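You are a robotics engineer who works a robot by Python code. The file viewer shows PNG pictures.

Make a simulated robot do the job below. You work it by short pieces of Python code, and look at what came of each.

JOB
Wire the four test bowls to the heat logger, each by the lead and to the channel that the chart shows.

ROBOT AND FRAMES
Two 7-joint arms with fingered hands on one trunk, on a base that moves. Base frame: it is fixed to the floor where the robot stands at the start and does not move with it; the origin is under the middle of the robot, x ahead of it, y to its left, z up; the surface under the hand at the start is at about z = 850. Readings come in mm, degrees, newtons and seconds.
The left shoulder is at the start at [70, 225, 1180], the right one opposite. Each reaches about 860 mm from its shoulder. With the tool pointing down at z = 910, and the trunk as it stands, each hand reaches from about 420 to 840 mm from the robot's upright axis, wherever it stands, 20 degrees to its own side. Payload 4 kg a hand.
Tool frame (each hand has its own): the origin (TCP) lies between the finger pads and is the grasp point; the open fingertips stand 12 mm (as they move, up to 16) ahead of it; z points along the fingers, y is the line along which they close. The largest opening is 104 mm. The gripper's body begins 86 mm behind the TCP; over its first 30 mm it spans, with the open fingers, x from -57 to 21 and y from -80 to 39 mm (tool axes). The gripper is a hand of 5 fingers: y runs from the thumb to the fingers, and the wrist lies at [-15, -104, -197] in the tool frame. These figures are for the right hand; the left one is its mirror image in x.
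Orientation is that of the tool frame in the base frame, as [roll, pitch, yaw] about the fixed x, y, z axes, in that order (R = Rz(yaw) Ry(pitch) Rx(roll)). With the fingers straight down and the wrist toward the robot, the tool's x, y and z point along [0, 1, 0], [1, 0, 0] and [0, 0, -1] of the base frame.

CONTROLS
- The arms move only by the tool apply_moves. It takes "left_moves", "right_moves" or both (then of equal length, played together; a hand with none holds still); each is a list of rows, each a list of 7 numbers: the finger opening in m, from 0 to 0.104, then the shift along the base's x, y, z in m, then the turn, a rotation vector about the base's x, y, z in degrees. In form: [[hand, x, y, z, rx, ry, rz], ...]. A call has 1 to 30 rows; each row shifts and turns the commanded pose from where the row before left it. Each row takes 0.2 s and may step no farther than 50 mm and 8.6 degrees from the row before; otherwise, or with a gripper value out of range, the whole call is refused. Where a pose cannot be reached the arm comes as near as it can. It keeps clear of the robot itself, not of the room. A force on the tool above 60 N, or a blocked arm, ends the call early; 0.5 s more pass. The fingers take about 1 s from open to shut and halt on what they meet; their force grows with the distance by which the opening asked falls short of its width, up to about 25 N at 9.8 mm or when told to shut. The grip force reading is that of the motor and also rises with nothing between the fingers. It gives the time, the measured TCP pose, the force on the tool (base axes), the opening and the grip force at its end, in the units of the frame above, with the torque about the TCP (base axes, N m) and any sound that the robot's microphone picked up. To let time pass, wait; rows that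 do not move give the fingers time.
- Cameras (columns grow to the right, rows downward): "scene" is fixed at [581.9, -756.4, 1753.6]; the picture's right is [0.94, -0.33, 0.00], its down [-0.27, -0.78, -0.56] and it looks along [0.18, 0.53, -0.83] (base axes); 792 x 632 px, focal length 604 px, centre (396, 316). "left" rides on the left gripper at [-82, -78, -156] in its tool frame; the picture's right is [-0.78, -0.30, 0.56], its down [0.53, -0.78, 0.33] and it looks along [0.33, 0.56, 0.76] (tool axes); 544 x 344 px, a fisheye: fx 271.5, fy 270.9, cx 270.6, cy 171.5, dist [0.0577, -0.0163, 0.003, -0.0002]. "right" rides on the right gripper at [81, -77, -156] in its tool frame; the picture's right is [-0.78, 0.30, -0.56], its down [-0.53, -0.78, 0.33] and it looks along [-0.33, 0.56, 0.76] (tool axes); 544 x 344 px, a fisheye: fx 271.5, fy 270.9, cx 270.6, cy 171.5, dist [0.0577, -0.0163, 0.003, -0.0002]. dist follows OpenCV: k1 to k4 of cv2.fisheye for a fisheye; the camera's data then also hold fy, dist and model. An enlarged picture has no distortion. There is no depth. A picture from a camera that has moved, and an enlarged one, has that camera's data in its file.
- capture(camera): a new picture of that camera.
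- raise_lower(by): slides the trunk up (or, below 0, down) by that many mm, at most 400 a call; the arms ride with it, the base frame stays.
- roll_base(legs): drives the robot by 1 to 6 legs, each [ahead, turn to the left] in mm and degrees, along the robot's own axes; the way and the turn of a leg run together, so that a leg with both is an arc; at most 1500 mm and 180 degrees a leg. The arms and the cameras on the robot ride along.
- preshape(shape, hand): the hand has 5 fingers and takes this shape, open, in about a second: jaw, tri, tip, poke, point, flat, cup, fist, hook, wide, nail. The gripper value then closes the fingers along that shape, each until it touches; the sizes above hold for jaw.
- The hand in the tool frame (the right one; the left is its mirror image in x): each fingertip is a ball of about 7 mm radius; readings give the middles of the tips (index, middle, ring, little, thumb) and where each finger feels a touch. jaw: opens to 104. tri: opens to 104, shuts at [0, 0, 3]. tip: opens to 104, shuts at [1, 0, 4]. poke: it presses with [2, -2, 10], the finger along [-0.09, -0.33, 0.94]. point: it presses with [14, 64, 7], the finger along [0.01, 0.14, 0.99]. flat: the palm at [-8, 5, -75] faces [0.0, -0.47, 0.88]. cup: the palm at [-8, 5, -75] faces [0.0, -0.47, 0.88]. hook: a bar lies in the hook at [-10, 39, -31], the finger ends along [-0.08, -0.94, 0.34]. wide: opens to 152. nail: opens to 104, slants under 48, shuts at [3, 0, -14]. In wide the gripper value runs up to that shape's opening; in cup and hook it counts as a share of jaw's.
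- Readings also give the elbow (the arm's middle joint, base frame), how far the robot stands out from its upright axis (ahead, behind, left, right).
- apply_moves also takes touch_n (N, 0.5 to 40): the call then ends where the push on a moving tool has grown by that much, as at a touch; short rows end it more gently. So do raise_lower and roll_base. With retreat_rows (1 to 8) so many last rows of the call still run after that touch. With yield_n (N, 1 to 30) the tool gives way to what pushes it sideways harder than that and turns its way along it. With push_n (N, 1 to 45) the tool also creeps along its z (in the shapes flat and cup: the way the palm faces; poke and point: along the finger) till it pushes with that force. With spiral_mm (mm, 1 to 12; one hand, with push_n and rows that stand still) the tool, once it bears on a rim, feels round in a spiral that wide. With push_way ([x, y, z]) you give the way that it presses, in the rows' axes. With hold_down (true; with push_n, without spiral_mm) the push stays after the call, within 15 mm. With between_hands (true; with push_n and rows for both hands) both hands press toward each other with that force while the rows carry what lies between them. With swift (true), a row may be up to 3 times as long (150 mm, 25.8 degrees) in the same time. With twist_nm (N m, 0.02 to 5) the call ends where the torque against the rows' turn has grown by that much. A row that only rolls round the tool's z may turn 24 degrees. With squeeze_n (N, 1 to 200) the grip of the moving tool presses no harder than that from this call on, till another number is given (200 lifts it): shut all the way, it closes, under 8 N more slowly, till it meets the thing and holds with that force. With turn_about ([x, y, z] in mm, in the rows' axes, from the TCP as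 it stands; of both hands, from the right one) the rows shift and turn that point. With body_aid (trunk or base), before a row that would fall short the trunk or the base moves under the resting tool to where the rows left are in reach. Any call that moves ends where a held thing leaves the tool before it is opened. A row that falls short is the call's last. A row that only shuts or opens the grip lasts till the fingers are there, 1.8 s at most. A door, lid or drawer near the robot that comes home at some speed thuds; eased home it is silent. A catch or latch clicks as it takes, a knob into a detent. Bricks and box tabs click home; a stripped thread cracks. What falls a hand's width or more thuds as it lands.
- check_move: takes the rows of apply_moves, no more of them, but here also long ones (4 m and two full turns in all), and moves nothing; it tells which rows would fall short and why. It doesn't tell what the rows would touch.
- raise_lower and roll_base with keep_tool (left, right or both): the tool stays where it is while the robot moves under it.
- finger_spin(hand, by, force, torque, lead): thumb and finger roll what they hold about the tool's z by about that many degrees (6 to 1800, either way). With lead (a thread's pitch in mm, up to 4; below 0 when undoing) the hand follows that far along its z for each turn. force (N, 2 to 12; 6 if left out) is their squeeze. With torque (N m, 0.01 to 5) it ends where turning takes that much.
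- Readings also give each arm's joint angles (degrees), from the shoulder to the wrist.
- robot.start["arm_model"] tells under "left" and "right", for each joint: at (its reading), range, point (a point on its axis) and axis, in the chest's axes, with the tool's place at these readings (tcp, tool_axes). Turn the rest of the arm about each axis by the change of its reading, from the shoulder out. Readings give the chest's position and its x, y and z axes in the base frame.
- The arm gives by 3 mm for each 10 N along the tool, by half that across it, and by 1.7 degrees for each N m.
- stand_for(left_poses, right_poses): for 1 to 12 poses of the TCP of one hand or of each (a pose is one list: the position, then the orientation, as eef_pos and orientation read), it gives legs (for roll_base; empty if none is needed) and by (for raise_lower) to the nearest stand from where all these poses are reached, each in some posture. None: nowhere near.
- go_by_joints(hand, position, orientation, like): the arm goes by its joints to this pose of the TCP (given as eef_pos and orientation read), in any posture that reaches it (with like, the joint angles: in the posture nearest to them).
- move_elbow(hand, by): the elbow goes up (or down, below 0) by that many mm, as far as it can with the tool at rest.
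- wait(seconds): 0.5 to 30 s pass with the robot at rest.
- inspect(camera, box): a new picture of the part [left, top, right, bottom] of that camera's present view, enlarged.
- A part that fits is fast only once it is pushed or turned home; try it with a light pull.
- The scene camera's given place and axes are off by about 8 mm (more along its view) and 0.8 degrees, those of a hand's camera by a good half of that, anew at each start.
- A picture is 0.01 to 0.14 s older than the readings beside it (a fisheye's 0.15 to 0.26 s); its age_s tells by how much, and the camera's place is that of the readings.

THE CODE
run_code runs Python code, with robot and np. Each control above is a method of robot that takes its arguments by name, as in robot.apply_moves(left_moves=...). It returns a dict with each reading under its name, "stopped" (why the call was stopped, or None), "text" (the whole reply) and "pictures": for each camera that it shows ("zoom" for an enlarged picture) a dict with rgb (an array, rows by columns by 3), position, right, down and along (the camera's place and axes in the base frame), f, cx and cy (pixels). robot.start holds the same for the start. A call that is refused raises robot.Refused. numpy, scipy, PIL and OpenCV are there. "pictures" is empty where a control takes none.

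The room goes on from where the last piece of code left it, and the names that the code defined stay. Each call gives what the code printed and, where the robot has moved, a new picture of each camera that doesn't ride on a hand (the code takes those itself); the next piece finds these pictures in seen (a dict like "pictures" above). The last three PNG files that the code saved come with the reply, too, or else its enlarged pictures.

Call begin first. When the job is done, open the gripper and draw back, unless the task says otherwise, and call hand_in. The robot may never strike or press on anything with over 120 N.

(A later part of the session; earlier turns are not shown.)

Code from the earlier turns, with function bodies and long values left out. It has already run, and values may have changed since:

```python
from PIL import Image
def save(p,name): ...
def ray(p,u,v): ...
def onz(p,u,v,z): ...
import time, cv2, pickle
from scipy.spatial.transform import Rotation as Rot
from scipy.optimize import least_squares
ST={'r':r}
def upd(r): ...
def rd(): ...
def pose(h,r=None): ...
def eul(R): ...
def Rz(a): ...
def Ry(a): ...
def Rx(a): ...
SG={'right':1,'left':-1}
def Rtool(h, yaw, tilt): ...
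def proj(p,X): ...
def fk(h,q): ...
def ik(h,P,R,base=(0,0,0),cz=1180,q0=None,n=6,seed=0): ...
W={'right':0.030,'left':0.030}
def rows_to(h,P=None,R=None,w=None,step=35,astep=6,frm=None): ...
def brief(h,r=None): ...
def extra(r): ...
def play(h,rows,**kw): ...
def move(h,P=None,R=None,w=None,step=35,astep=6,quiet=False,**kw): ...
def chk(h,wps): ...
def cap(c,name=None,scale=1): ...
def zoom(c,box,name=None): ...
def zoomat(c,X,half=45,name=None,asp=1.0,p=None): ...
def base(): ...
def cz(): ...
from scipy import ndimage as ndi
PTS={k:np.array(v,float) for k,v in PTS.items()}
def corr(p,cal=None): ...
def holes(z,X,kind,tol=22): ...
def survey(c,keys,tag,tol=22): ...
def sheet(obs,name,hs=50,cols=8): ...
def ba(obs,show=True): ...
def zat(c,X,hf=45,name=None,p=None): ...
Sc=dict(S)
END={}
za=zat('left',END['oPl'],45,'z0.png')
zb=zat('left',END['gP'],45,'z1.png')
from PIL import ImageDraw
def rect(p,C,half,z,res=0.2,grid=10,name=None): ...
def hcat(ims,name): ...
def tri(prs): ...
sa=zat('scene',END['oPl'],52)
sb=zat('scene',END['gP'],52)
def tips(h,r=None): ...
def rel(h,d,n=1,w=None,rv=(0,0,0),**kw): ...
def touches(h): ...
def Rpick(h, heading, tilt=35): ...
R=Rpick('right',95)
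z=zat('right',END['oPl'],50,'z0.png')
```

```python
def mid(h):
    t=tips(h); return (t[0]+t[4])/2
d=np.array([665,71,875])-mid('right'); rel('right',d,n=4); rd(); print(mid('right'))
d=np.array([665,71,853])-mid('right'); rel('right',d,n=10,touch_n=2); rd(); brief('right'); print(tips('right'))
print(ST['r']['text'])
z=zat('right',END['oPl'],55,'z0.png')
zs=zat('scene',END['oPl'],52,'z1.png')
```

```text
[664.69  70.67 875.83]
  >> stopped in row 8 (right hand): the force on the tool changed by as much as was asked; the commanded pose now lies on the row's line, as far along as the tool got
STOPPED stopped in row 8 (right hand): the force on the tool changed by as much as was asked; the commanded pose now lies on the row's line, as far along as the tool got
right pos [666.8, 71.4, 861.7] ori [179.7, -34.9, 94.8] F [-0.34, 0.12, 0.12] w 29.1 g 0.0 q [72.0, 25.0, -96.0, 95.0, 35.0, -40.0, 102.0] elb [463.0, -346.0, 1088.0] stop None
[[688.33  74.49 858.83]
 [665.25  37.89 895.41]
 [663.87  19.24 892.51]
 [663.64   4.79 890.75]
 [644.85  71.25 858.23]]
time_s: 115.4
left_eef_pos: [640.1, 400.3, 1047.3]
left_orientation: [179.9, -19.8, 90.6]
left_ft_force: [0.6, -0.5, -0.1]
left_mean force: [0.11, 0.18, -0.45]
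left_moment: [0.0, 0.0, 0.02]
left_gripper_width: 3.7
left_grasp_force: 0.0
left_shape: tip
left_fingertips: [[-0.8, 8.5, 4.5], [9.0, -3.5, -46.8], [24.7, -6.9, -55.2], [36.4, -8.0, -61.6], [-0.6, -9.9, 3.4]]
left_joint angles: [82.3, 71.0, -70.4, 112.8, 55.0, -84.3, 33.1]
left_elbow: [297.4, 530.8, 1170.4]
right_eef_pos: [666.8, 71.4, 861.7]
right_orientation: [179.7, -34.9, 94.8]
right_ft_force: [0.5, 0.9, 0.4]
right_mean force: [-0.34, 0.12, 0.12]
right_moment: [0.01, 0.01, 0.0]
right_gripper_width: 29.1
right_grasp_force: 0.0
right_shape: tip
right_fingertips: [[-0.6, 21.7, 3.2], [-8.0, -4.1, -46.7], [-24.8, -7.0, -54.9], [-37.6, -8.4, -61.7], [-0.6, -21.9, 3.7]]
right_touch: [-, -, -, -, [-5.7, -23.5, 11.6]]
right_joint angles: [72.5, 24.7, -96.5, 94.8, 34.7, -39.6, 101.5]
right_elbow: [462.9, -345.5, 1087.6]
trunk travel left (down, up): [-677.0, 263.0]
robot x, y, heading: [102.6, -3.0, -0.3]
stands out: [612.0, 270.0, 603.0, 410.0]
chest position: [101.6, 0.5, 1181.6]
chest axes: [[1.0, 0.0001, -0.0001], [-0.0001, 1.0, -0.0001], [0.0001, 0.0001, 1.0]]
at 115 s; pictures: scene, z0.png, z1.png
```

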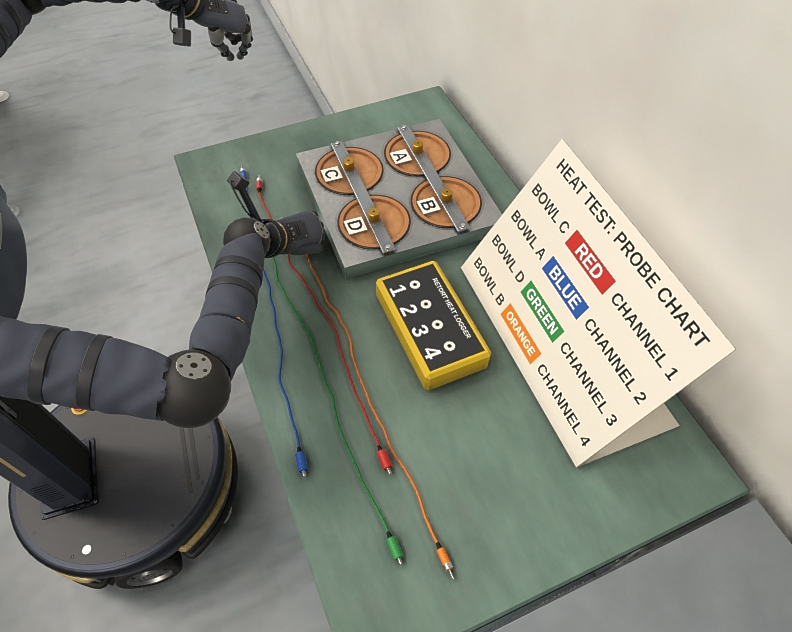

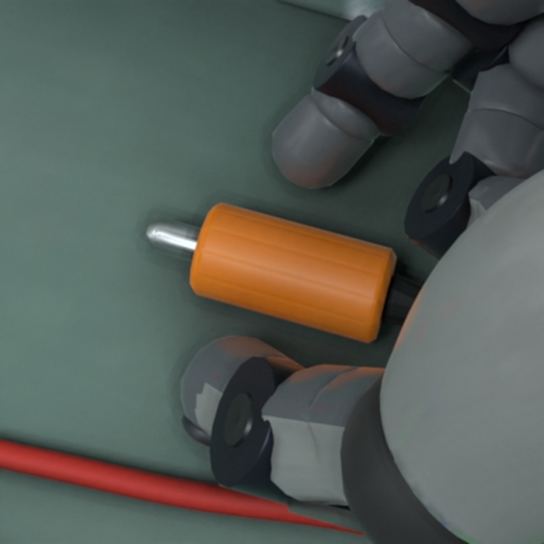

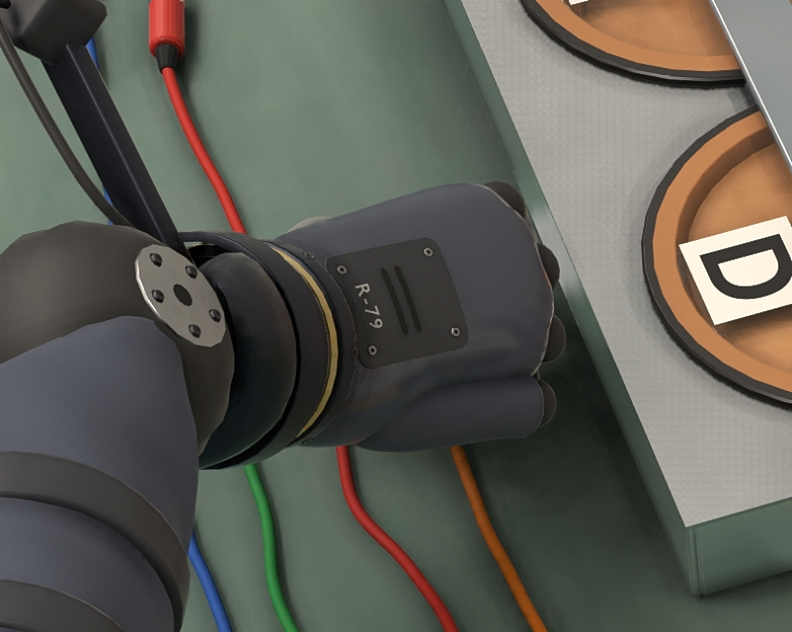

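```python
# profiles: (s back from the body's front face, radius); pin has negative s
PROF={'plug':dict(L=9.6,rp=2.2,rb=8.0,ch=1.2),'probe':dict(L=13.0,rp=1.25,rb=6.0,ch=0.9)}
def basis(a):
    e=np.cross(a,[0.3,0.5,0.81]); e/=np.linalg.norm(e); return e,np.cross(a,e)
def sil(kind,F,a,o):
    # F front-face centre, a unit pin direction, o camera position -> 3D silhouette points, outward dirs, labels
    m=PROF[kind]; v=o-F; vp=v-a*np.dot(v,a); dp=np.linalg.norm(vp); e1=vp/dp; e2=np.cross(a,e1); P=[];N=[];Lb=[]
    def side(s0,s1,r,n,lb):
        c=r/dp; sn=np.sqrt(1-c*c)
        for sg in (1,-1):
            nn=c*e1+sg*sn*e2
            for s in np.linspace(s0,s1,n): P.append(F-a*s+r*nn);N.append(nn);Lb.append(lb)
    def arc(s,r,far,out,lb):
        for t in np.radians(np.linspace(-55,55,9)):
            nn=np.cos(t)*(-e1 if far else e1)+np.sin(t)*e2; P.append(F-a*s+r*nn);N.append(out*a);Lb.append(lb)
    if kind=='plug': side(2.5,27.5,m['rb'],14,'body')
    else: side(10.5,28,m['rb'],12,'body'); side(2.5,8,m['rb']+0.2,5,'collar')
    side(-m['L']+2.5,-2.0,m['rp'],6,'pin')
    fv=np.dot(v,a)>0
    arc(0,m['rb']-m['ch'],fv,1,'front')
    arc(30,m['rb']-m['ch'],np.dot(o-(F-30*a),a)<0,-1,'rear')
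    c=F+a*(m['L']-m['rp']); w=(o-c)/np.linalg.norm(o-c); ap=a-w*np.dot(a,w); ap/=np.linalg.norm(ap)
    for t in np.radians([-25,0,25]):
        nn=np.cos(t)*ap+np.sin(t)*np.cross(w,ap); P.append(c+m['rp']*nn);N.append(nn);Lb.append('tip')
    return np.array(P),np.array(N),np.array(Lb)
def colmask(rgb,col):
    hsv=cv2.cvtColor(np.asarray(rgb).astype('uint8'),cv2.COLOR_RGB2HSV).astype(float); h=hsv[...,0]*2; s=hsv[...,1]/255; v=hsv[...,2]
    h0,dh,s0={'o':(26,12,.62),'r':(2,12,.55),'g':(130,25,.42),'b':(220,20,.5)}[col]
    return (np.abs((h-h0+180)%360-180)<dh)&(s>s0)&(v>35)
def overlay(z,kind,F,a,extra_pts=(),used=None,sc=1.0):
    zc=corr(z); I=Image.fromarray(np.asarray(z['rgb']).astype('uint8'))
    if sc!=1: I=I.resize((int(I.width*sc),int(I.height*sc)),Image.BICUBIC)
    d=ImageDraw.Draw(I)
    if F is not None:
        P,N,Lb=sil(kind,F,a,zc['position'])
        for i,(u,v) in enumerate(proj(zc,P)*sc):
            d.ellipse([u-1.5,v-1.5,u+.5,v+.5],fill=(0,255,255) if used is None or used[i] else (255,0,255))
    for X in extra_pts:
        u,v=proj(zc,X)[0]*sc-0.5; d.line([u-5,v,u+5,v],fill=(255,255,0)); d.line([u,v-5,u,v+5],fill=(255,255,0))
    return I
def fitplug(zs,kind,col,F,a,prior=None,ranges=(3,2,1.2,0.8,0.6),use=('body','collar','pin','front','rear','tip')):
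    F=np.array(F,float); a=np.array(a,float); a/=np.linalg.norm(a)
    ims=[ndi.gaussian_filter(np.asarray(z['rgb']).astype(float),(1,1,0)) for z in zs]; cms=[colmask(z['rgb'],col).astype(float) for z in zs]; zcs=[corr(z) for z in zs]
    for rg in ranges:
        data=[]
        for im,cm,zc in zip(ims,cms,zcs):
            P,N,Lb=sil(kind,F,a,zc['position']); uv=proj(zc,P); n=proj(zc,P+0.1*N)-uv; n/=np.linalg.norm(n,axis=1)[:,None]
            sc=zc['f']/np.dot(F-zc['position'],zc['along']); k=max(3,int(rg*sc)); ts=np.arange(-k-2,k+2.1,0.5)
            tg=np.zeros_like(uv); ok=np.zeros(len(uv),bool)
            for i in range(len(uv)):
                if Lb[i] not in use: continue
                q=uv[i]+ts[:,None]*n[i]-0.5
                if q.min()<1 or q[:,0].max()>im.shape[1]-2 or q[:,1].max()>im.shape[0]-2: continue
                pr=np.stack([ndi.map_coordinates(im[...,c],[q[:,1],q[:,0]],order=1) for c in range(3)],1)
                colored=Lb[i] in('body','rear') or (Lb[i]=='front' and kind=='plug')
                if colored:
                    mk=ndi.map_coordinates(cm,[q[:,1],q[:,0]],order=1)
                    ch=pr-pr.mean(1,keepdims=True); g=np.linalg.norm(ch[4:]-ch[:-4],axis=1)
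                    tr=np.nonzero((mk[:-1]>=.5)&(mk[1:]<.5))[0]
                    if len(tr)==0: continue
                    j=tr[np.argmin(np.abs(ts[tr]))]; lo=max(0,j-2-5);hi=min(len(g),j-2+6)
                    if hi-lo<3: continue
                    gg=g[lo:hi]**3; t=(gg*ts[2:-2][lo:hi]).sum()/gg.sum()
                else:
                    if rg>1.3: continue
                    g=np.linalg.norm(pr[4:]-pr[:-4],axis=1); gw=np.minimum(g,45)*np.exp(-0.5*(ts[2:-2]/(0.6*k))**2); j=np.argmax(gw)
                    if g[j]<14: continue
                    t=ts[2:-2][j]
                tg[i]=uv[i]+t*n[i]; ok[i]=True
            wt=np.where(np.isin(Lb,['pin','collar']),0.3,np.where(Lb=='body',1.0,0.5))
            data.append((zc,tg,n,ok,sc,wt))
        e1,e2=basis(a)
        def un(x):
            aa=a+x[3]*e1/20+x[4]*e2/20; return F+x[:3],aa/np.linalg.norm(aa)
        def f(x,det=False):
            F2,a2=un(x); res=[];dets=[]
            for zc,tg,n,ok,sc,wt in data:
                e=((proj(zc,sil(kind,F2,a2,zc['position'])[0])-tg)*n).sum(1)/sc; res+=list((e*wt)[ok]/0.15); dets.append(ok&(np.abs(e)<0.45))
            if det: return dets
            res+=list(x*0.1)
            if prior: res+=list(prior(F2,a2))
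            return np.array(res)
        s=least_squares(f,np.zeros(5),loss='cauchy',f_scale=max(1.0,rg*1.5)); used=f(s.x,True); F,a=un(s.x)
    return F,a,used
def table_prior(kind):
    zz=850+PROF[kind]['rb']
    return lambda F,a:np.repeat([(F[2]-zz)/0.3,a[2]/0.01],5)
F,a,used=fitplug([z],'plug','o',(663,87,858),(-0.08,1,0),table_prior('plug'))
print(F,a,np.degrees(np.arctan2(a[1],a[0])),'centre',F-15*a,'mid',mid('right'))
I1=overlay(z,'plug',F,a,[tips('right')[0],tips('right')[4]],used[0])
F0,a0,used=fitplug([za,sa],'plug','o',(665,86,858),(-0.08,1,0)); print(F0,a0)
hcat([I1,overlay(za,'plug',F0,a0,(),used[0]),overlay(sa,'plug',F0,a0,(),used[1]).crop((250,150,550,500))],'z0.png')
F1,a1,used=fitplug([zb,sb],'probe','g',(602,122,856),(-0.08,1,0)); print(F1,a1)
hcat([overlay(zb,'probe',F1,a1,(),used[0]),overlay(sb,'probe',F1,a1,(),used[1]).crop((250,150,550,500))],'z1.png')
```

```text
[662.02  84.66 857.95] [-0.17  0.99  0.  ] 99.7154212682073 centre [664.55  69.87 857.95] mid [666.59  72.87 858.53]
[666.26  85.79 856.78] [-0.01  1.   -0.02]
[602.35 121.97 854.69] [-0.09  1.    0.01]
at 115 s; pictures: z0.png, z1.png
```

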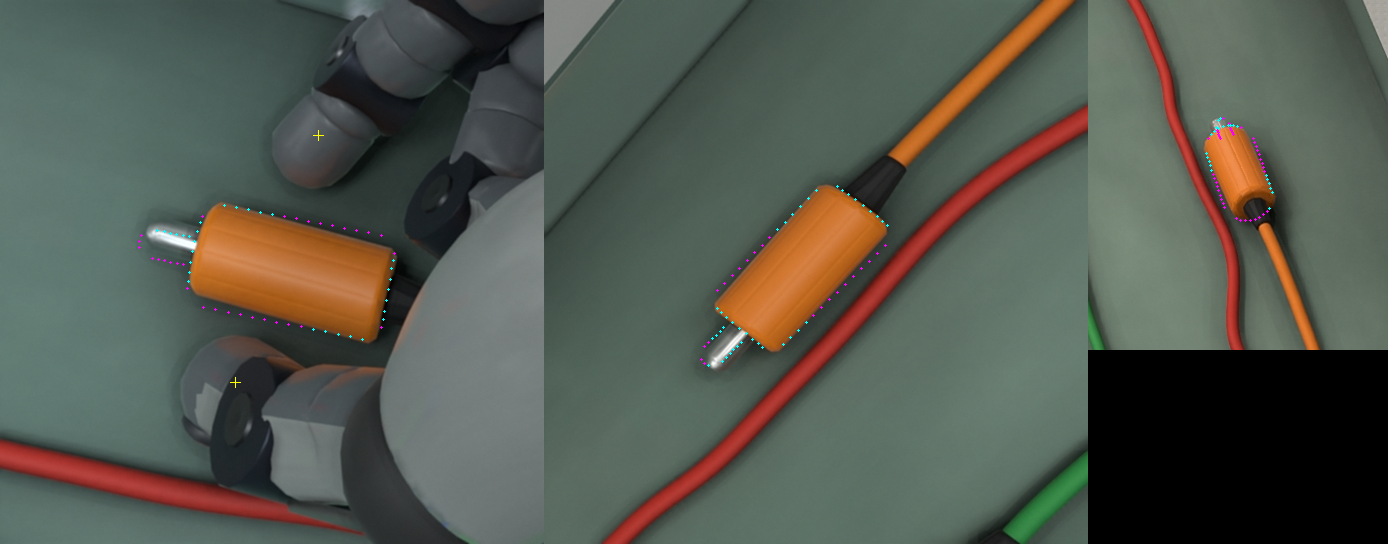

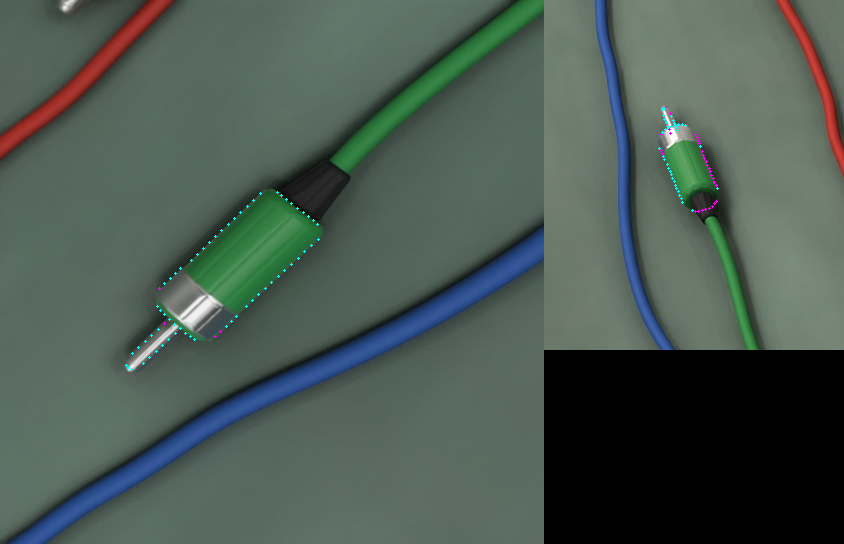

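```python
for kind,col,zs,F_,rs in [('plug','o',[za,sa],(665,86,857),[6.8,7.0,7.2,7.4,7.6]),('probe','g',[zb,sb],(602,122,855),[5.2,5.4,5.5,5.6,5.8])]:
    for rb in rs:
        PROF[kind]['rb']=rb
        F,a,used=fitplug(zs,kind,col,F_,(-0.08,1,0),use=('body','front','rear'))
        # mean signed width residual
        zc=corr(zs[0]); cm=colmask(zs[0]['rgb'],col); sc=zc['f']/np.dot(F-zc['position'],zc['along'])
        P,N,Lb=sil(kind,F,a,zc['position']); uv=proj(zc,P); n=proj(zc,P+0.1*N)-uv; n/=np.linalg.norm(n,axis=1)[:,None]
        ts=np.arange(-8,8.01,.25); es=[]
        for i in np.nonzero(Lb=='body')[0]:
            q=uv[i]+ts[:,None]*n[i]-.5; es.append((ndi.map_coordinates(cm.astype(float),[q[:,1],q[:,0]],order=1).mean()*16-8)/sc)
        print(kind,rb,F,a,[u.sum() for u in used],round(np.mean(es),2))
```

```text
plug 6.8 [665.3   85.9  858.09] [-0.09  1.    0.  ] [np.int64(32), np.int64(23)] 0.48
plug 7.0 [664.77  85.83 857.68] [-0.09  1.    0.03] [np.int64(32), np.int64(34)] 0.28
plug 7.2 [665.01  85.87 857.58] [-0.09  1.    0.01] [np.int64(46), np.int64(37)] 0.07
plug 7.4 [665.16  85.9  857.33] [-0.09  1.    0.01] [np.int64(46), np.int64(41)] -0.14
plug 7.6 [665.49  85.94 857.14] [-0.08  1.    0.  ] [np.int64(39), np.int64(27)] -0.34
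probe 5.2 [601.63 121.72 859.43] [-0.06  0.99 -0.11] [np.int64(21), np.int64(18)] 0.57
probe 5.4 [602.33 121.45 855.78] [-0.04  0.98 -0.2 ] [np.int64(25), np.int64(30)] 0.4
probe 5.5 [602.1  121.62 855.9 ] [-0.07  0.99 -0.11] [np.int64(25), np.int64(35)] 0.33
probe 5.6 [601.95 121.7  855.57] [-0.08  0.99 -0.1 ] [np.int64(35), np.int64(35)] 0.23
probe 5.8 [601.98 121.81 855.87] [-0.09  1.   -0.  ] [np.int64(42), np.int64(33)] 0.03
at 115 s; pictures: none, as the robot has not moved
```

```python
PROF['plug']['rb']=7.27; PROF['probe']['rb']=5.8
F,a,used=fitplug([z],'plug','o',(663.5,86,857.3),(-0.08,1,0),table_prior('plug'))
print(F,a,np.degrees(np.arctan2(a[1],a[0])),'centre',F-15*a,'mid',mid('right'))
d=(F-15*a)-mid('right'); d[2]=0.3; d[0]-=1.0
rel('right',d,n=2); rd(); print(tips('right')[[0,4]])
rel('right',(0,0,0),n=2,w=0.018); print(tips('right')[[0,4]])
r=rel('right',(0,0,0),n=2,w=0.0,squeeze_n=200); rd(); brief('right'); print(ST['r']['right_fingertips'],touches('right'))
z=zat('right',mid('right'),45,'z0.png')
```

```text
[663.58  84.89 857.17] [-0.09  1.    0.  ] 94.94350873779374 centre [664.87  69.95 857.12] mid [666.59  72.87 858.53]
[[683.63  70.79 861.23]
 [640.15  67.55 860.63]]
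[[674.6   72.03 861.56]
 [648.28  67.39 863.21]]
right pos [662.0, 67.7, 864.8] ori [179.6, -34.8, 94.9] F [0.19, -0.14, 1.68] w 12.8 g 11.9 q [72.0, 25.0, -96.0, 96.0, 34.0, -40.0, 102.0] elb [462.0, -349.0, 1087.0] stop None
[[1.7, 10.6, 3.3], [-7.9, -2.0, -57.8], [-25.5, -4.6, -65.9], [-37.6, -5.1, -69.7], [0.2, -11.4, 1.8]] {'right_touch': [[0.2, 5.8, 4.9], None, None, None, [-1.4, -6.1, 4.5]]}
at 120 s; pictures: scene, z0.png
```

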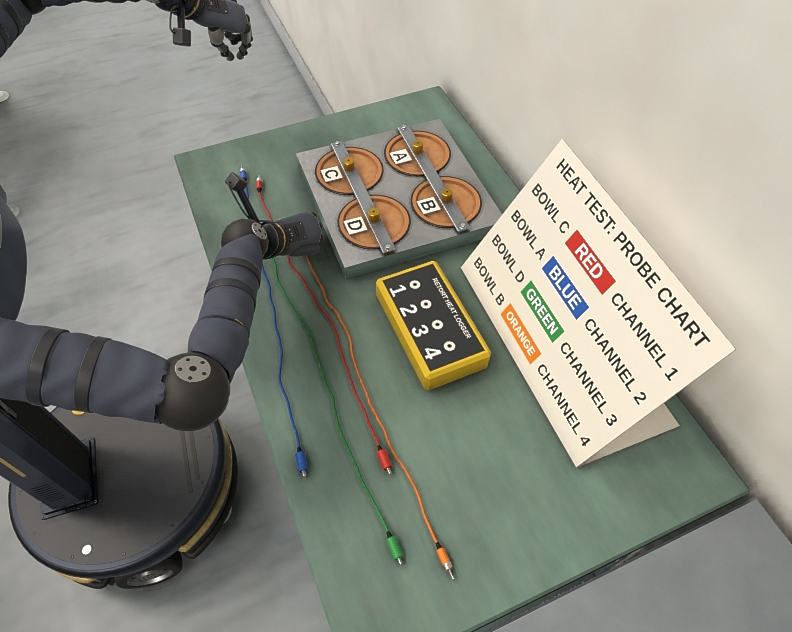

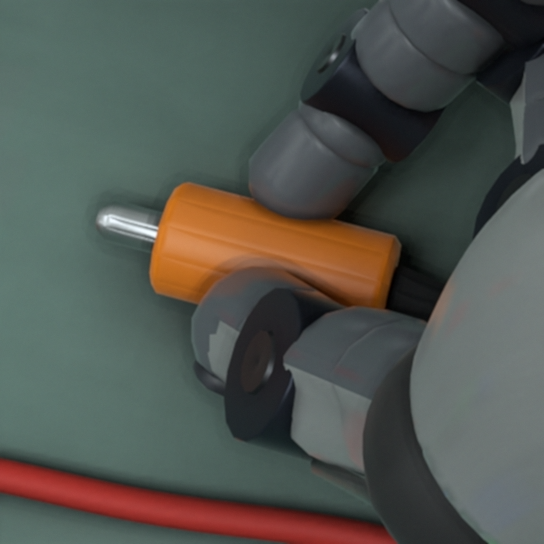

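```python
rel('right',(0,0,0),n=2,w=0.021); print(tips('right')[[0,4]])
rel('right',(1.5,1,0),n=1)
rel('right',(0,0,0),n=6,push_n=3,push_way=[0,0,-1]); brief('right'); print(tips('right')[[0,4]],touches('right'))
rel('right',(0,0,0),n=4,w=0.0,push_n=3,push_way=[0,0,-1]); rd(); brief('right'); print(tips('right')[[0,4]]); print(ST['r']['right_fingertips'],touches('right'))
z=zat('right',mid('right'),45,'z0.png')
```

```text
[[679.81  70.95 860.55]
 [643.93  67.92 862.42]]
right pos [664.7, 69.4, 862.6] ori [179.6, -35.0, 94.9] F [-0.05, -0.13, 2.41] w 20.7 g 0.1 q [72.0, 25.0, -96.0, 95.0, 34.0, -40.0, 101.0] elb [460.0, -344.0, 1082.0] stop None
[[682.98  73.06 859.45]
 [646.97  70.37 861.5 ]] {'right_touch': [[-4.8, 20.0, 11.4], None, None, None, [-5.7, -19.6, 12.1]]}
right pos [663.4, 70.9, 863.4] ori [179.6, -34.9, 95.0] F [-0.56, -0.03, 2.5] w 8.0 g 25.3 q [72.0, 25.0, -96.0, 95.0, 34.0, -40.0, 102.0] elb [460.0, -344.0, 1082.0] stop None
[[674.03  74.7  861.22]
 [652.06  73.42 862.58]]
[[1.1, 10.9, 3.5], [-8.0, -3.2, -55.9], [-25.2, -6.0, -63.4], [-35.9, -6.7, -69.0], [2.4, -11.1, 2.6]] {'right_touch': [[-0.2, 8.2, 5.3], None, None, None, [1.6, -6.3, 4.7]]}
at 125 s; pictures: scene, z0.png
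```

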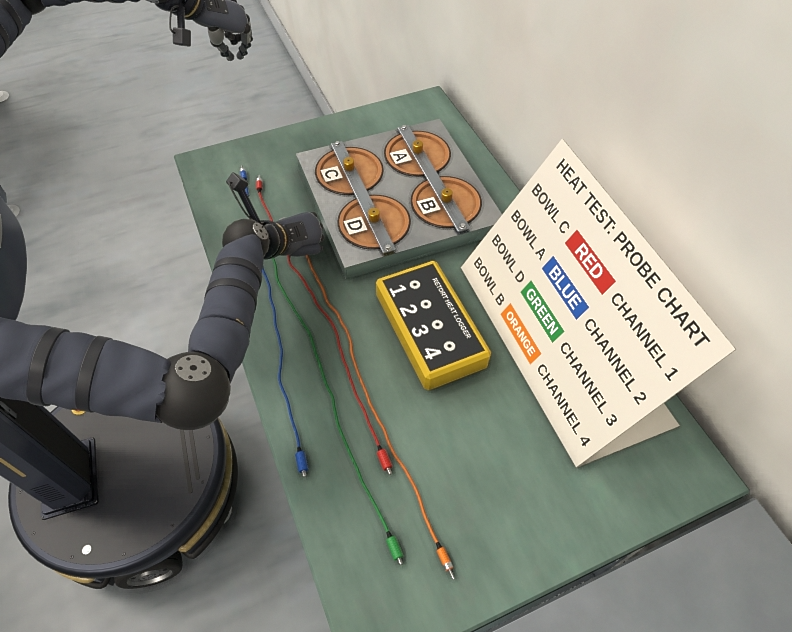

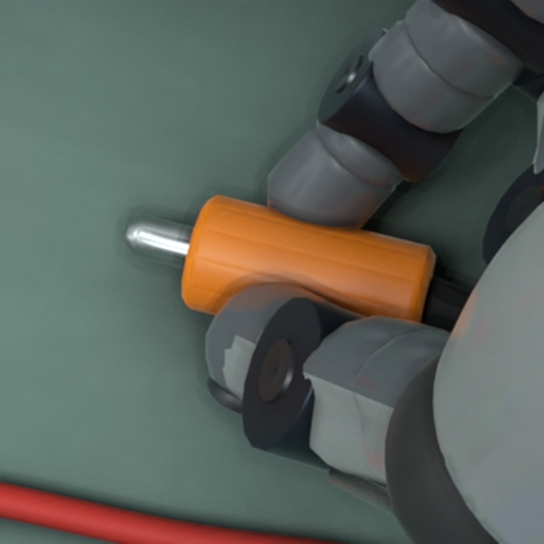

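```python
HELD={}
def pinch_prior(h,r,kind,w=1.0):
    p,R=pose(h,r); ft=np.array(r[h+'_fingertips']); ym=(ft[0][1]+ft[4][1])/2
    def pr(F,a):
        c=R.T@(F-15*a-p); at=R.T@a
        return [w*(c[1]-ym)/1.0,w*at[1]/0.06]
    return pr
def inhand(h,others=(),name='z0.png',show=True,hf=45,ranges=(4,3,2,1.2,0.8,0.6),extra_pts=()):
    H=HELD[h]; p,R=pose(h); F=p+R@H['F']; a=R@H['a']
    zs=[zat(c,F-5*a,52 if c=='scene' else hf) for c in (h,*others)]
    F,a,used=fitplug(zs,H['kind'],H['col'],F,a,pinch_prior(h,ST['r'],H['kind']),ranges=ranges)
    H['F']=R.T@(F-p); H['a']=R.T@a; H['zs']=zs
    if show:
        print('in hand F',H['F'],'a',H['a'].round(3),'tilt',round(np.degrees(np.arctan2(H['a'][2],abs(H['a'][0]))),1),'| world tip',F+a*PROF[H['kind']]['L'],'a',a.round(3),[int(u.sum()) for u in used])
        ims=[overlay(z,H['kind'],F,a,extra_pts,u) for z,u in zip(zs,used)]
        ims=[i if z['cam']!='scene' else i.crop((216,136,576,496)).resize((544,544),Image.BICUBIC) for i,z in zip(ims,zs)]
        hcat(ims,name)
    return F,a
p,R=pose('right'); F,a,used=fitplug([z],'plug','o',(663,86,857.3),(-0.08,1,0),table_prior('plug'))
HELD['right']=dict(kind='plug',col='o',F=R.T@(F-p),a=R.T@a); print(HELD)
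rel('right',(0,0,24),n=4); rel('right',(10,-30,50),n=4); rd(); brief('right'); print(ST['r']['right_fingertips'],touches('right'))
inhand('right')
```

```text
{'right': {'kind': 'plug', 'col': 'o', 'F': array([ 7.59,  0.54, 12.83]), 'a': array([ 0.82, -0.03,  0.57])}}
right pos [674.5, 40.2, 935.9] ori [179.7, -34.9, 94.9] F [-0.17, -0.08, -0.21] w 9.7 g 11.0 q [81.0, 31.0, -95.0, 101.0, 47.0, -42.0, 95.0] elb [463.0, -379.0, 1138.0] stop None
[[1.1, 10.9, 3.5], [-8.0, -2.1, -59.0], [-25.9, -3.5, -66.0], [-37.1, -6.1, -71.6], [1.8, -11.9, 3.0]] {'right_touch': [[-0.2, 7.0, 5.3], None, None, None, [1.7, -7.0, 4.2]]}
in hand F [ 8.87 -0.19 14.62] a [0.83 0.01 0.56] tilt 34.1 | world tip [672.32  65.35 929.12] a [-0.08  1.    0.01] [40]
at 129 s; pictures: scene, z0.png
```

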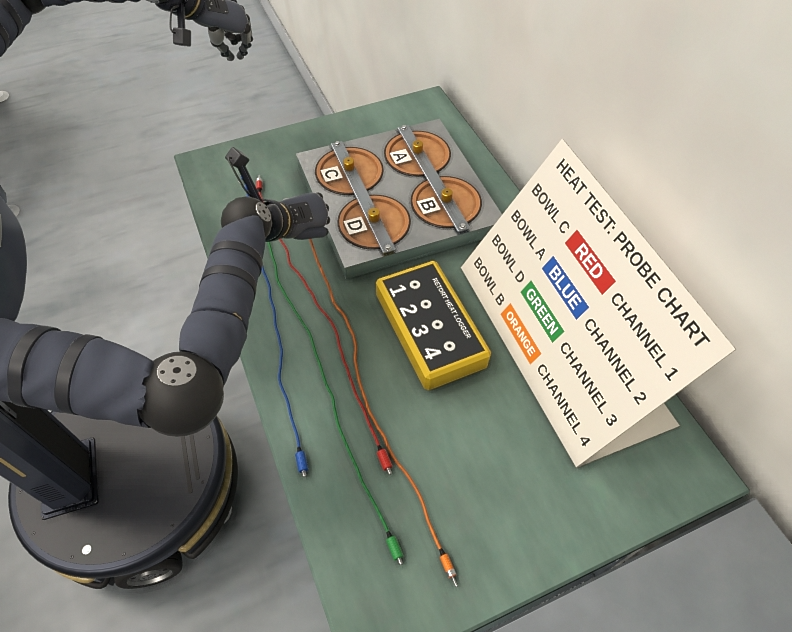

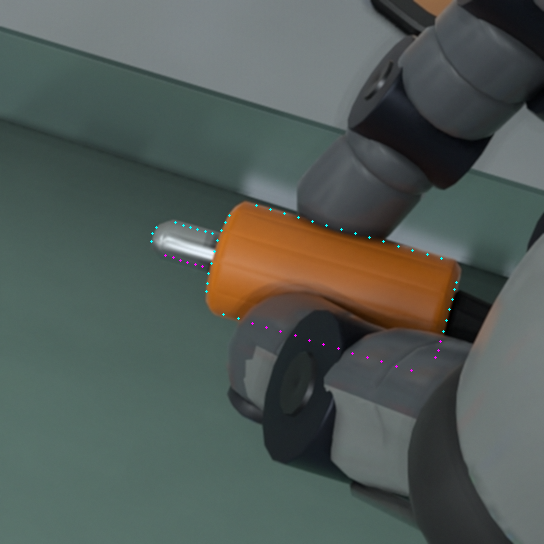

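```python
Scc=corr(Sc)
for n,(u,v) in dict(t1=(175,155),t2=(441,87),t3=(750,493),t4=(480,625),t5=(330,630),ch1=(461,266),ch2=(579,467),ch3=(680,426),lg1=(428,391),lg2=(489,366),blk=(347,277)).items(): print(n,onz(Scc,u,v,850).round(0))
chk('right',[((760,30,1060),Rtool('right',15,10)),((790,-60,1060),Rtool('right',35,55))])
move('right',(760,30,1060),Rtool('right',15,10),step=20,astep=4); rd()
inhand('right')
```

```text
t1 [464. 387. 850.]
t2 [1107.  436.  850.]
t3 [1195. -642.  850.]
t4 [ 739. -679.  850.]
t5 [ 547. -621.  850.]
ch1 [944. -98. 850.]
ch2 [ 969. -524.  850.]
ch3 [1157. -514.  850.]
lg1 [ 793. -329.  850.]
lg2 [ 908. -317.  850.]
blk [730. -56. 850.]
CHECK every row is in reach
right fingertips at the last pose, as now bent (base frame): [[801.0, -56.0, 1056.0], [764.0, -26.0, 1100.0], [764.0, -30.0, 1118.0], [764.0, -33.0, 1131.0], [781.0, -68.0, 1056.0]]
right pos [759.4, 29.1, 1059.6] ori [179.9, 9.6, 105.1] F [0.2, -0.3, -0.3] w 9.8 g 11.2 q [105.0, 7.0, -101.0, 70.0, 73.0, -69.0, 51.0] elb [493.0, -243.0, 1267.0] stop None
   err 1.2 0.4
in hand F [ 8.22  1.42 15.02] a [0.84 0.01 0.54] tilt 32.9 | world tip [ 757.69   41.78 1036.96] a [-0.18  0.71 -0.68] [41]
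at 133 s; pictures: scene, z0.png
```

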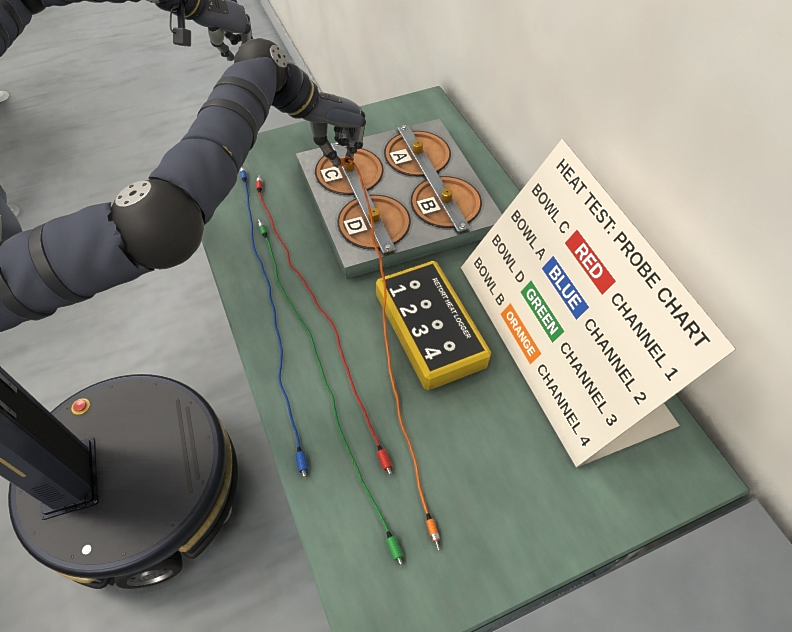

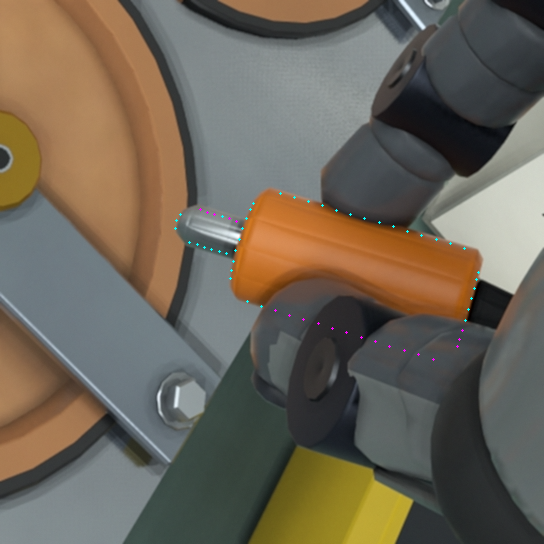

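```python
move('right',(800,-110,1070),Rtool('right',30,55),step=20,astep=4); rd()
cap('scene','s1.png')
move('right',(830,-240,1020),Rtool('right',30,55),step=15,astep=4); rd()
inhand('right',['scene'])
```

```text
right pos [800.4, -110.3, 1068.6] ori [-179.7, 55.4, 120.1] F [0.1, -0.3, -0.4] w 9.7 g 11.0 q [111.0, 13.0, -118.0, 84.0, 47.0, -73.0, 36.0] elb [478.0, -282.0, 1290.0] stop None
   err 1.5 0.5
right pos [827.4, -241.4, 1018.6] ori [-179.8, 55.3, 120.4] F [0.2, 0.5, -1.1] w 9.7 g 11.2 q [108.0, 28.0, -124.0, 86.0, 38.0, -60.0, 35.0] elb [460.0, -367.0, 1261.0] stop None
   err 3.3 0.4
in hand F [ 9.05 -2.03 14.89] a [ 0.84 -0.02  0.54] tilt 33.0 | world tip [ 830.41 -245.6   992.79] a [-0.03  0.02 -1.  ] [40, 33]
at 140 s; pictures: scene, s1.png, z0.png
```

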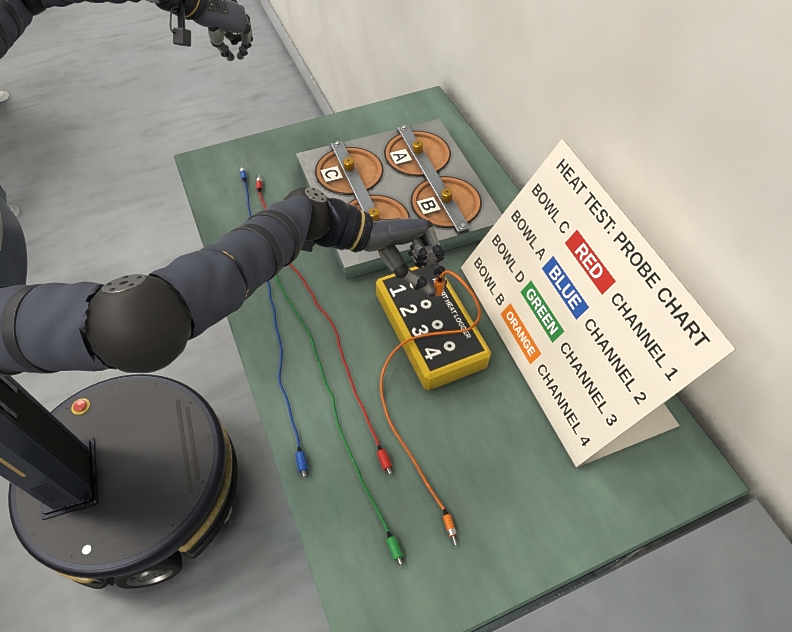

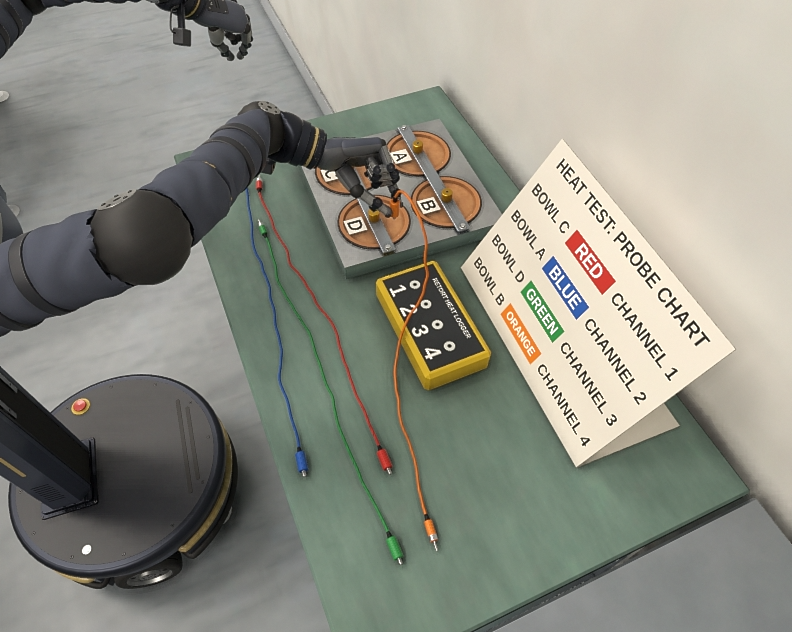

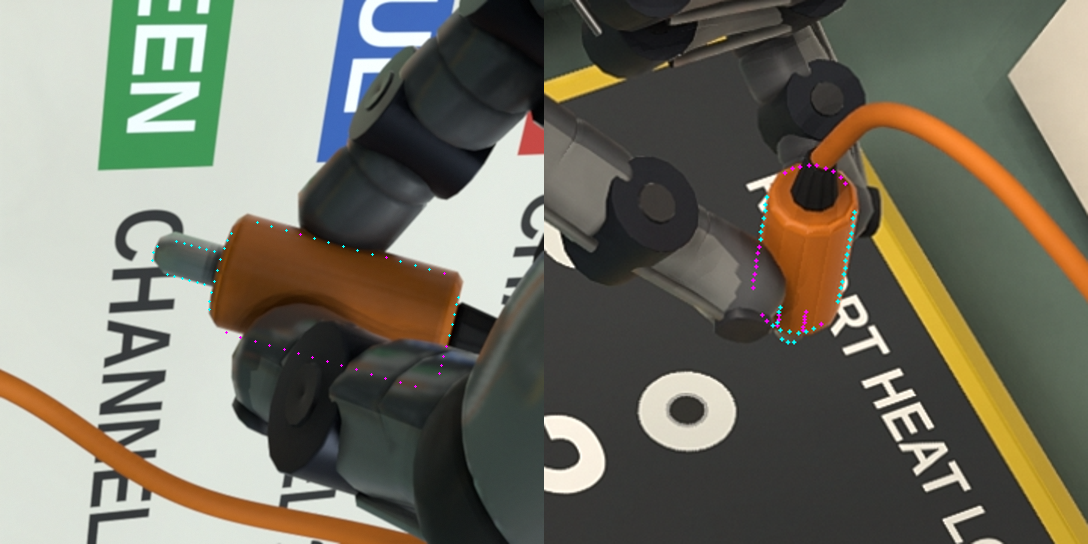

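```python
PROF['plug']['rp']=2.5
move('right',(835,-420,1050),Rtool('right',30,56),step=15,astep=4,quiet=True); rd()
cap('scene','s1.png')
move('right',(845,-400,960),Rtool('right',30,56),step=15,astep=4,quiet=True); rd()
```

```text
right pos [835.7, -422.8, 1050.9] ori [179.6, 55.7, 119.3] F [0.6, 1.1, -0.4] w 9.6 g 10.9 q [110.0, 48.0, -124.0, 82.0, 39.0, -43.0, 17.0] elb [393.0, -462.0, 1251.0] stop None
   err 3.0 0.5
at 148 s; pictures: scene, s1.png
```

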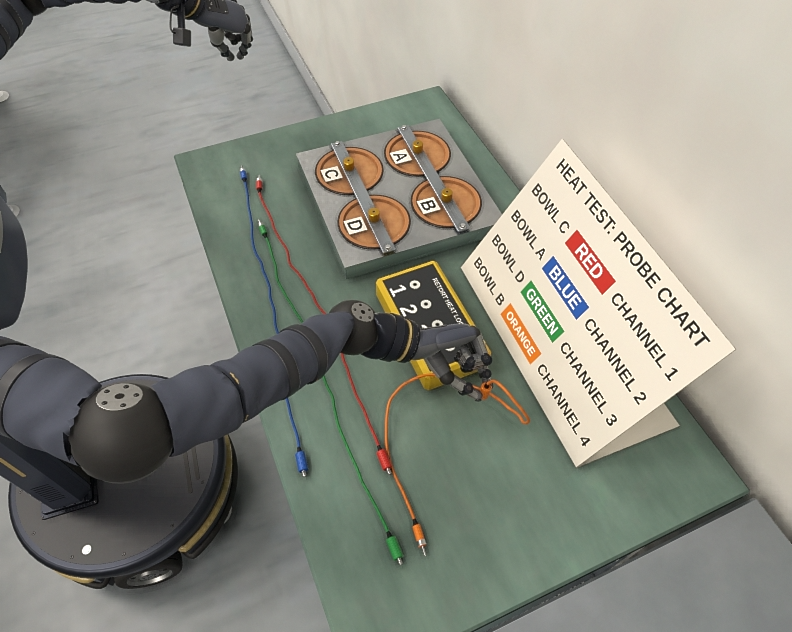

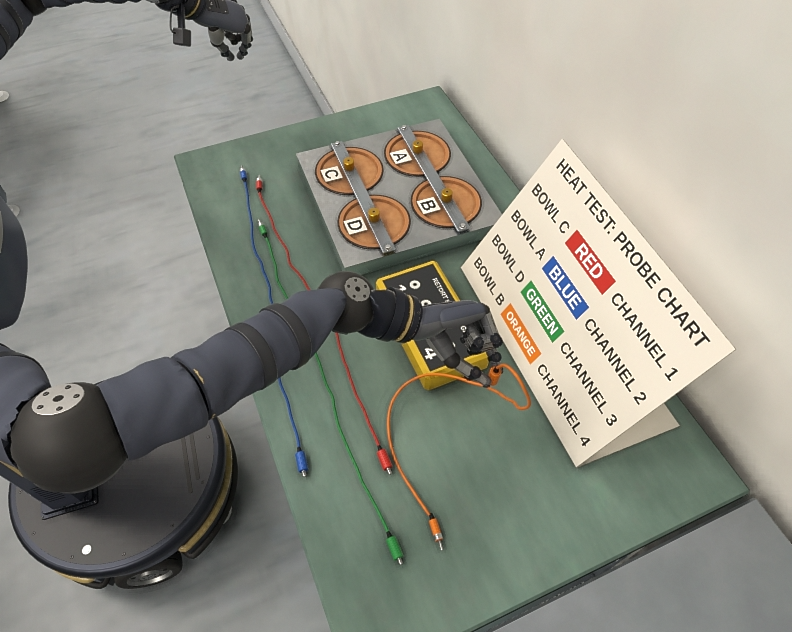

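```python
def align_R(h,R):
    a=R@HELD[h]['a']; t=np.array([0,0,-1.]); ax=np.cross(a,t); s=np.linalg.norm(ax)
    return Rot.from_rotvec(ax/max(s,1e-9)*np.arctan2(s,a@t)).as_matrix()@R
def tiptool(h): H=HELD[h]; return H['F']+H['a']*PROF[H['kind']]['L']
def tip_to(h,X,R=None,**kw):
    R=align_R(h,pose(h)[1] if R is None else R); return move(h,np.array(X)-R@tiptool(h),R,**kw)
HELD['right']['F']=np.array([8.6,-0.3,14.8]); HELD['right']['a']=np.array([0.838,0,0.545])
tip_to('right',PTS['4']+[0,-10,30],step=15,quiet=True)
tip_to('right',PTS['4']+[0,0,10],step=8); rd()
F,a=inhand('right',['scene'],extra_pts=[PTS['4'],PTS['3']])
cap('right','right.png',2)
```

```text
right pos [838.7, -278.1, 935.8] ori [180.0, 57.1, 120.2] F [-0.8, -0.8, -0.6] w 7.0 g 11.4 q [94.0, 32.0, -120.0, 80.0, 23.0, -57.0, 37.0] elb [464.0, -382.0, 1190.0] stop None
   err 2.0 0.2
in hand F [ 9.56 -0.05 17.06] a [0.83 0.04 0.56] tilt 34.1 | world tip [ 843.77 -286.39  909.19] a [ 0.04  0.01 -1.  ] [39, 34]
at 152 s; pictures: scene, z0.png, right.png
```

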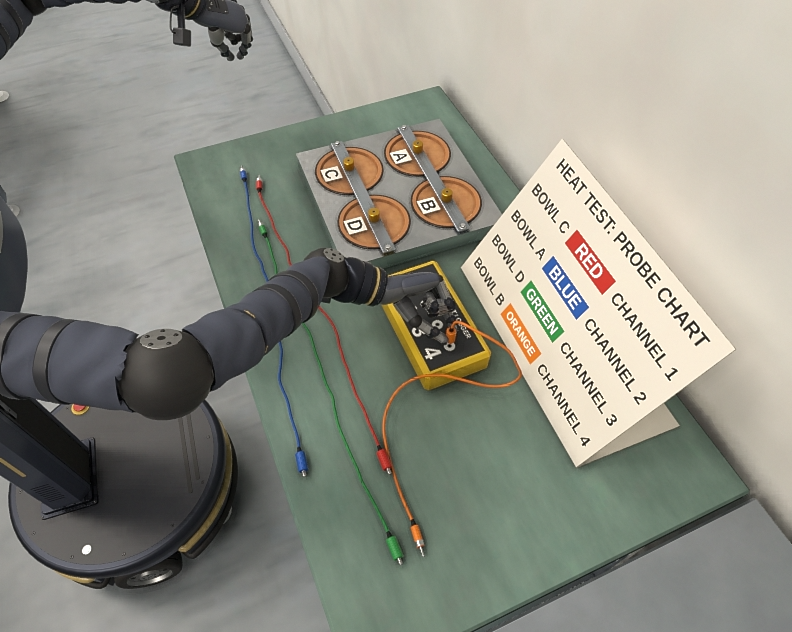

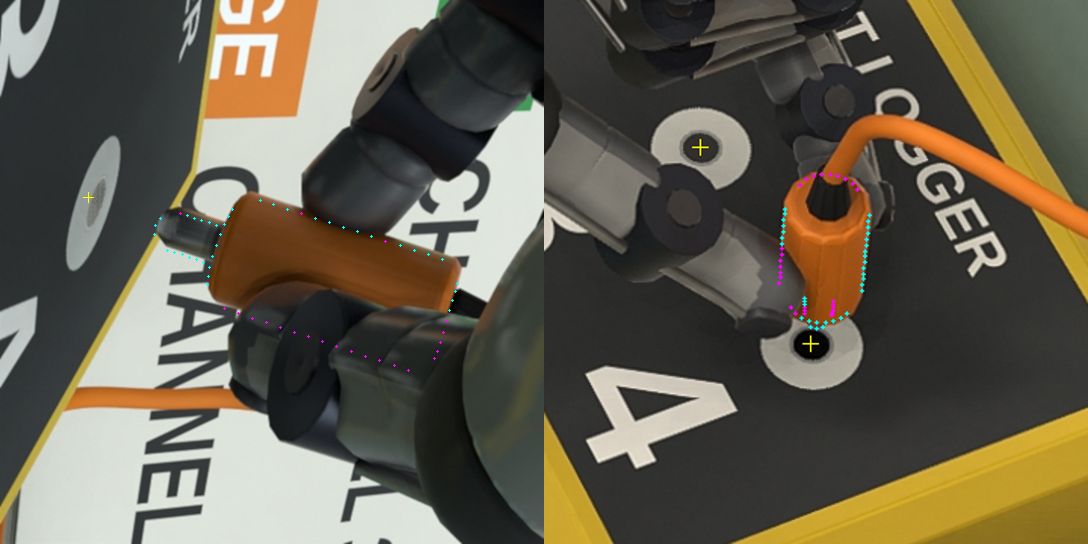

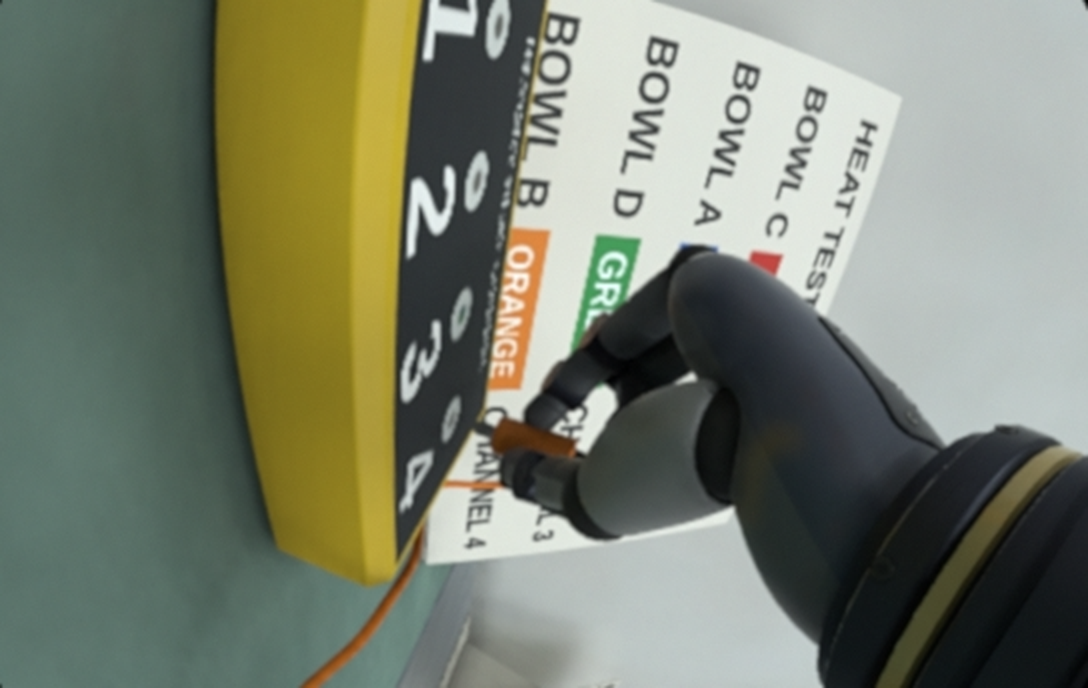

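```python
print(ST['r']['right_fingertips'],touches('right'))
def ringc(z,X):
    zc=corr(z); uv=proj(zc,X)[0]; s=z['f']/np.dot(X-zc['position'],zc['along'])
    rgb=np.asarray(z['rgb']).astype(float); g=ndi.gaussian_filter(rgb.min(2),0.7)
    th=np.linspace(0,2*np.pi,24,endpoint=False); ring=lambda r:X+r*np.c_[np.cos(th),np.sin(th),0*th]
    qi=proj(zc,ring(5.9))-.5; qo=proj(zc,ring(8.6))-.5; qe=proj(zc,ring(7.2))
    nrm=qo-qi; nrm/=np.linalg.norm(nrm,axis=1)[:,None]; qo=qe-.5+2.0*nrm; qi=qe-.5-2.0*nrm
    best=None; k=int(3.5*s); D=np.stack(np.meshgrid(np.arange(-k,k+1,.5),np.arange(-k,k+1,.5)),-1).reshape(-1,1,2)
    f=lambda q:ndi.map_coordinates(g,[(q+D)[...,1],(q+D)[...,0]],order=1,mode='nearest')
    sc=np.clip(f(qi)-f(qo),-20,120).mean(1); j=np.argmax(sc)
    return uv+D[j,0],sc[j]
def anchor(z,X,uv):
    zc=corr(z); o,d=ray(zc,*uv); v=X-o; sh=v-d*np.dot(v,d); q=dict(z); q['position']=np.array(z['position'])+sh; return q,sh
def refine(h,key,name='z0.png',uv=None,det=None):
    H=HELD[h]; p,R=pose(h); X=PTS[key]; zs=[]; shs=[]
    for z in H['zs']:
        if z['cam']!='scene':
            u,sc=(det or ringc)(z,X) if uv is None else (uv,0)
            z,sh=anchor(z,X,u); print('anchor',z['cam'],np.round(u,1),round(sc),sh); shs.append(sh)
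        zs.append(z)
    F=p+R@H['F']+shs[0]; a=R@H['a']; pp=pinch_prior(h,ST['r'],H['kind'],0.5)
    F,a,used=fitplug(zs,H['kind'],H['col'],F,a,lambda F,a:pp(F-shs[0],a),ranges=(2,1.2,.8,.6))
    tip=F+a*PROF[H['kind']]['L']; print('tip-hole',tip-X,'a',a.round(3),[int(u.sum()) for u in used])
    H['F']=R.T@(F-shs[0]-p); H['a']=R.T@a
    ims=[overlay(z,H['kind'],F,a,[X,[tip[0],tip[1],X[2]]],u) for z,u in zip(zs,used)]
    ims=[i if z['cam']!='scene' else i.crop((216,136,576,496)).resize((544,544),Image.BICUBIC) for i,z in zip(ims,zs)]
    hcat(ims,name); return tip-X,a
e,a=refine('right','4')
```

```text
[[1.1, 10.9, 3.5], [-8.0, -2.1, -59.0], [-25.9, -3.5, -66.0], [-37.1, -6.1, -71.6], [2.4, -12.4, 4.6]] {'right_touch': [[0.2, 7.3, 4.8], None, None, None, [0.8, -6.9, 5.2]]}
anchor right [ 91.3 217.4] 26 [ 1.21  2.02 -1.  ]
tip-hole [1.26 1.22 8.66] a [ 0.05  0.02 -1.  ] [38, 34]
at 152 s; pictures: z0.png
```

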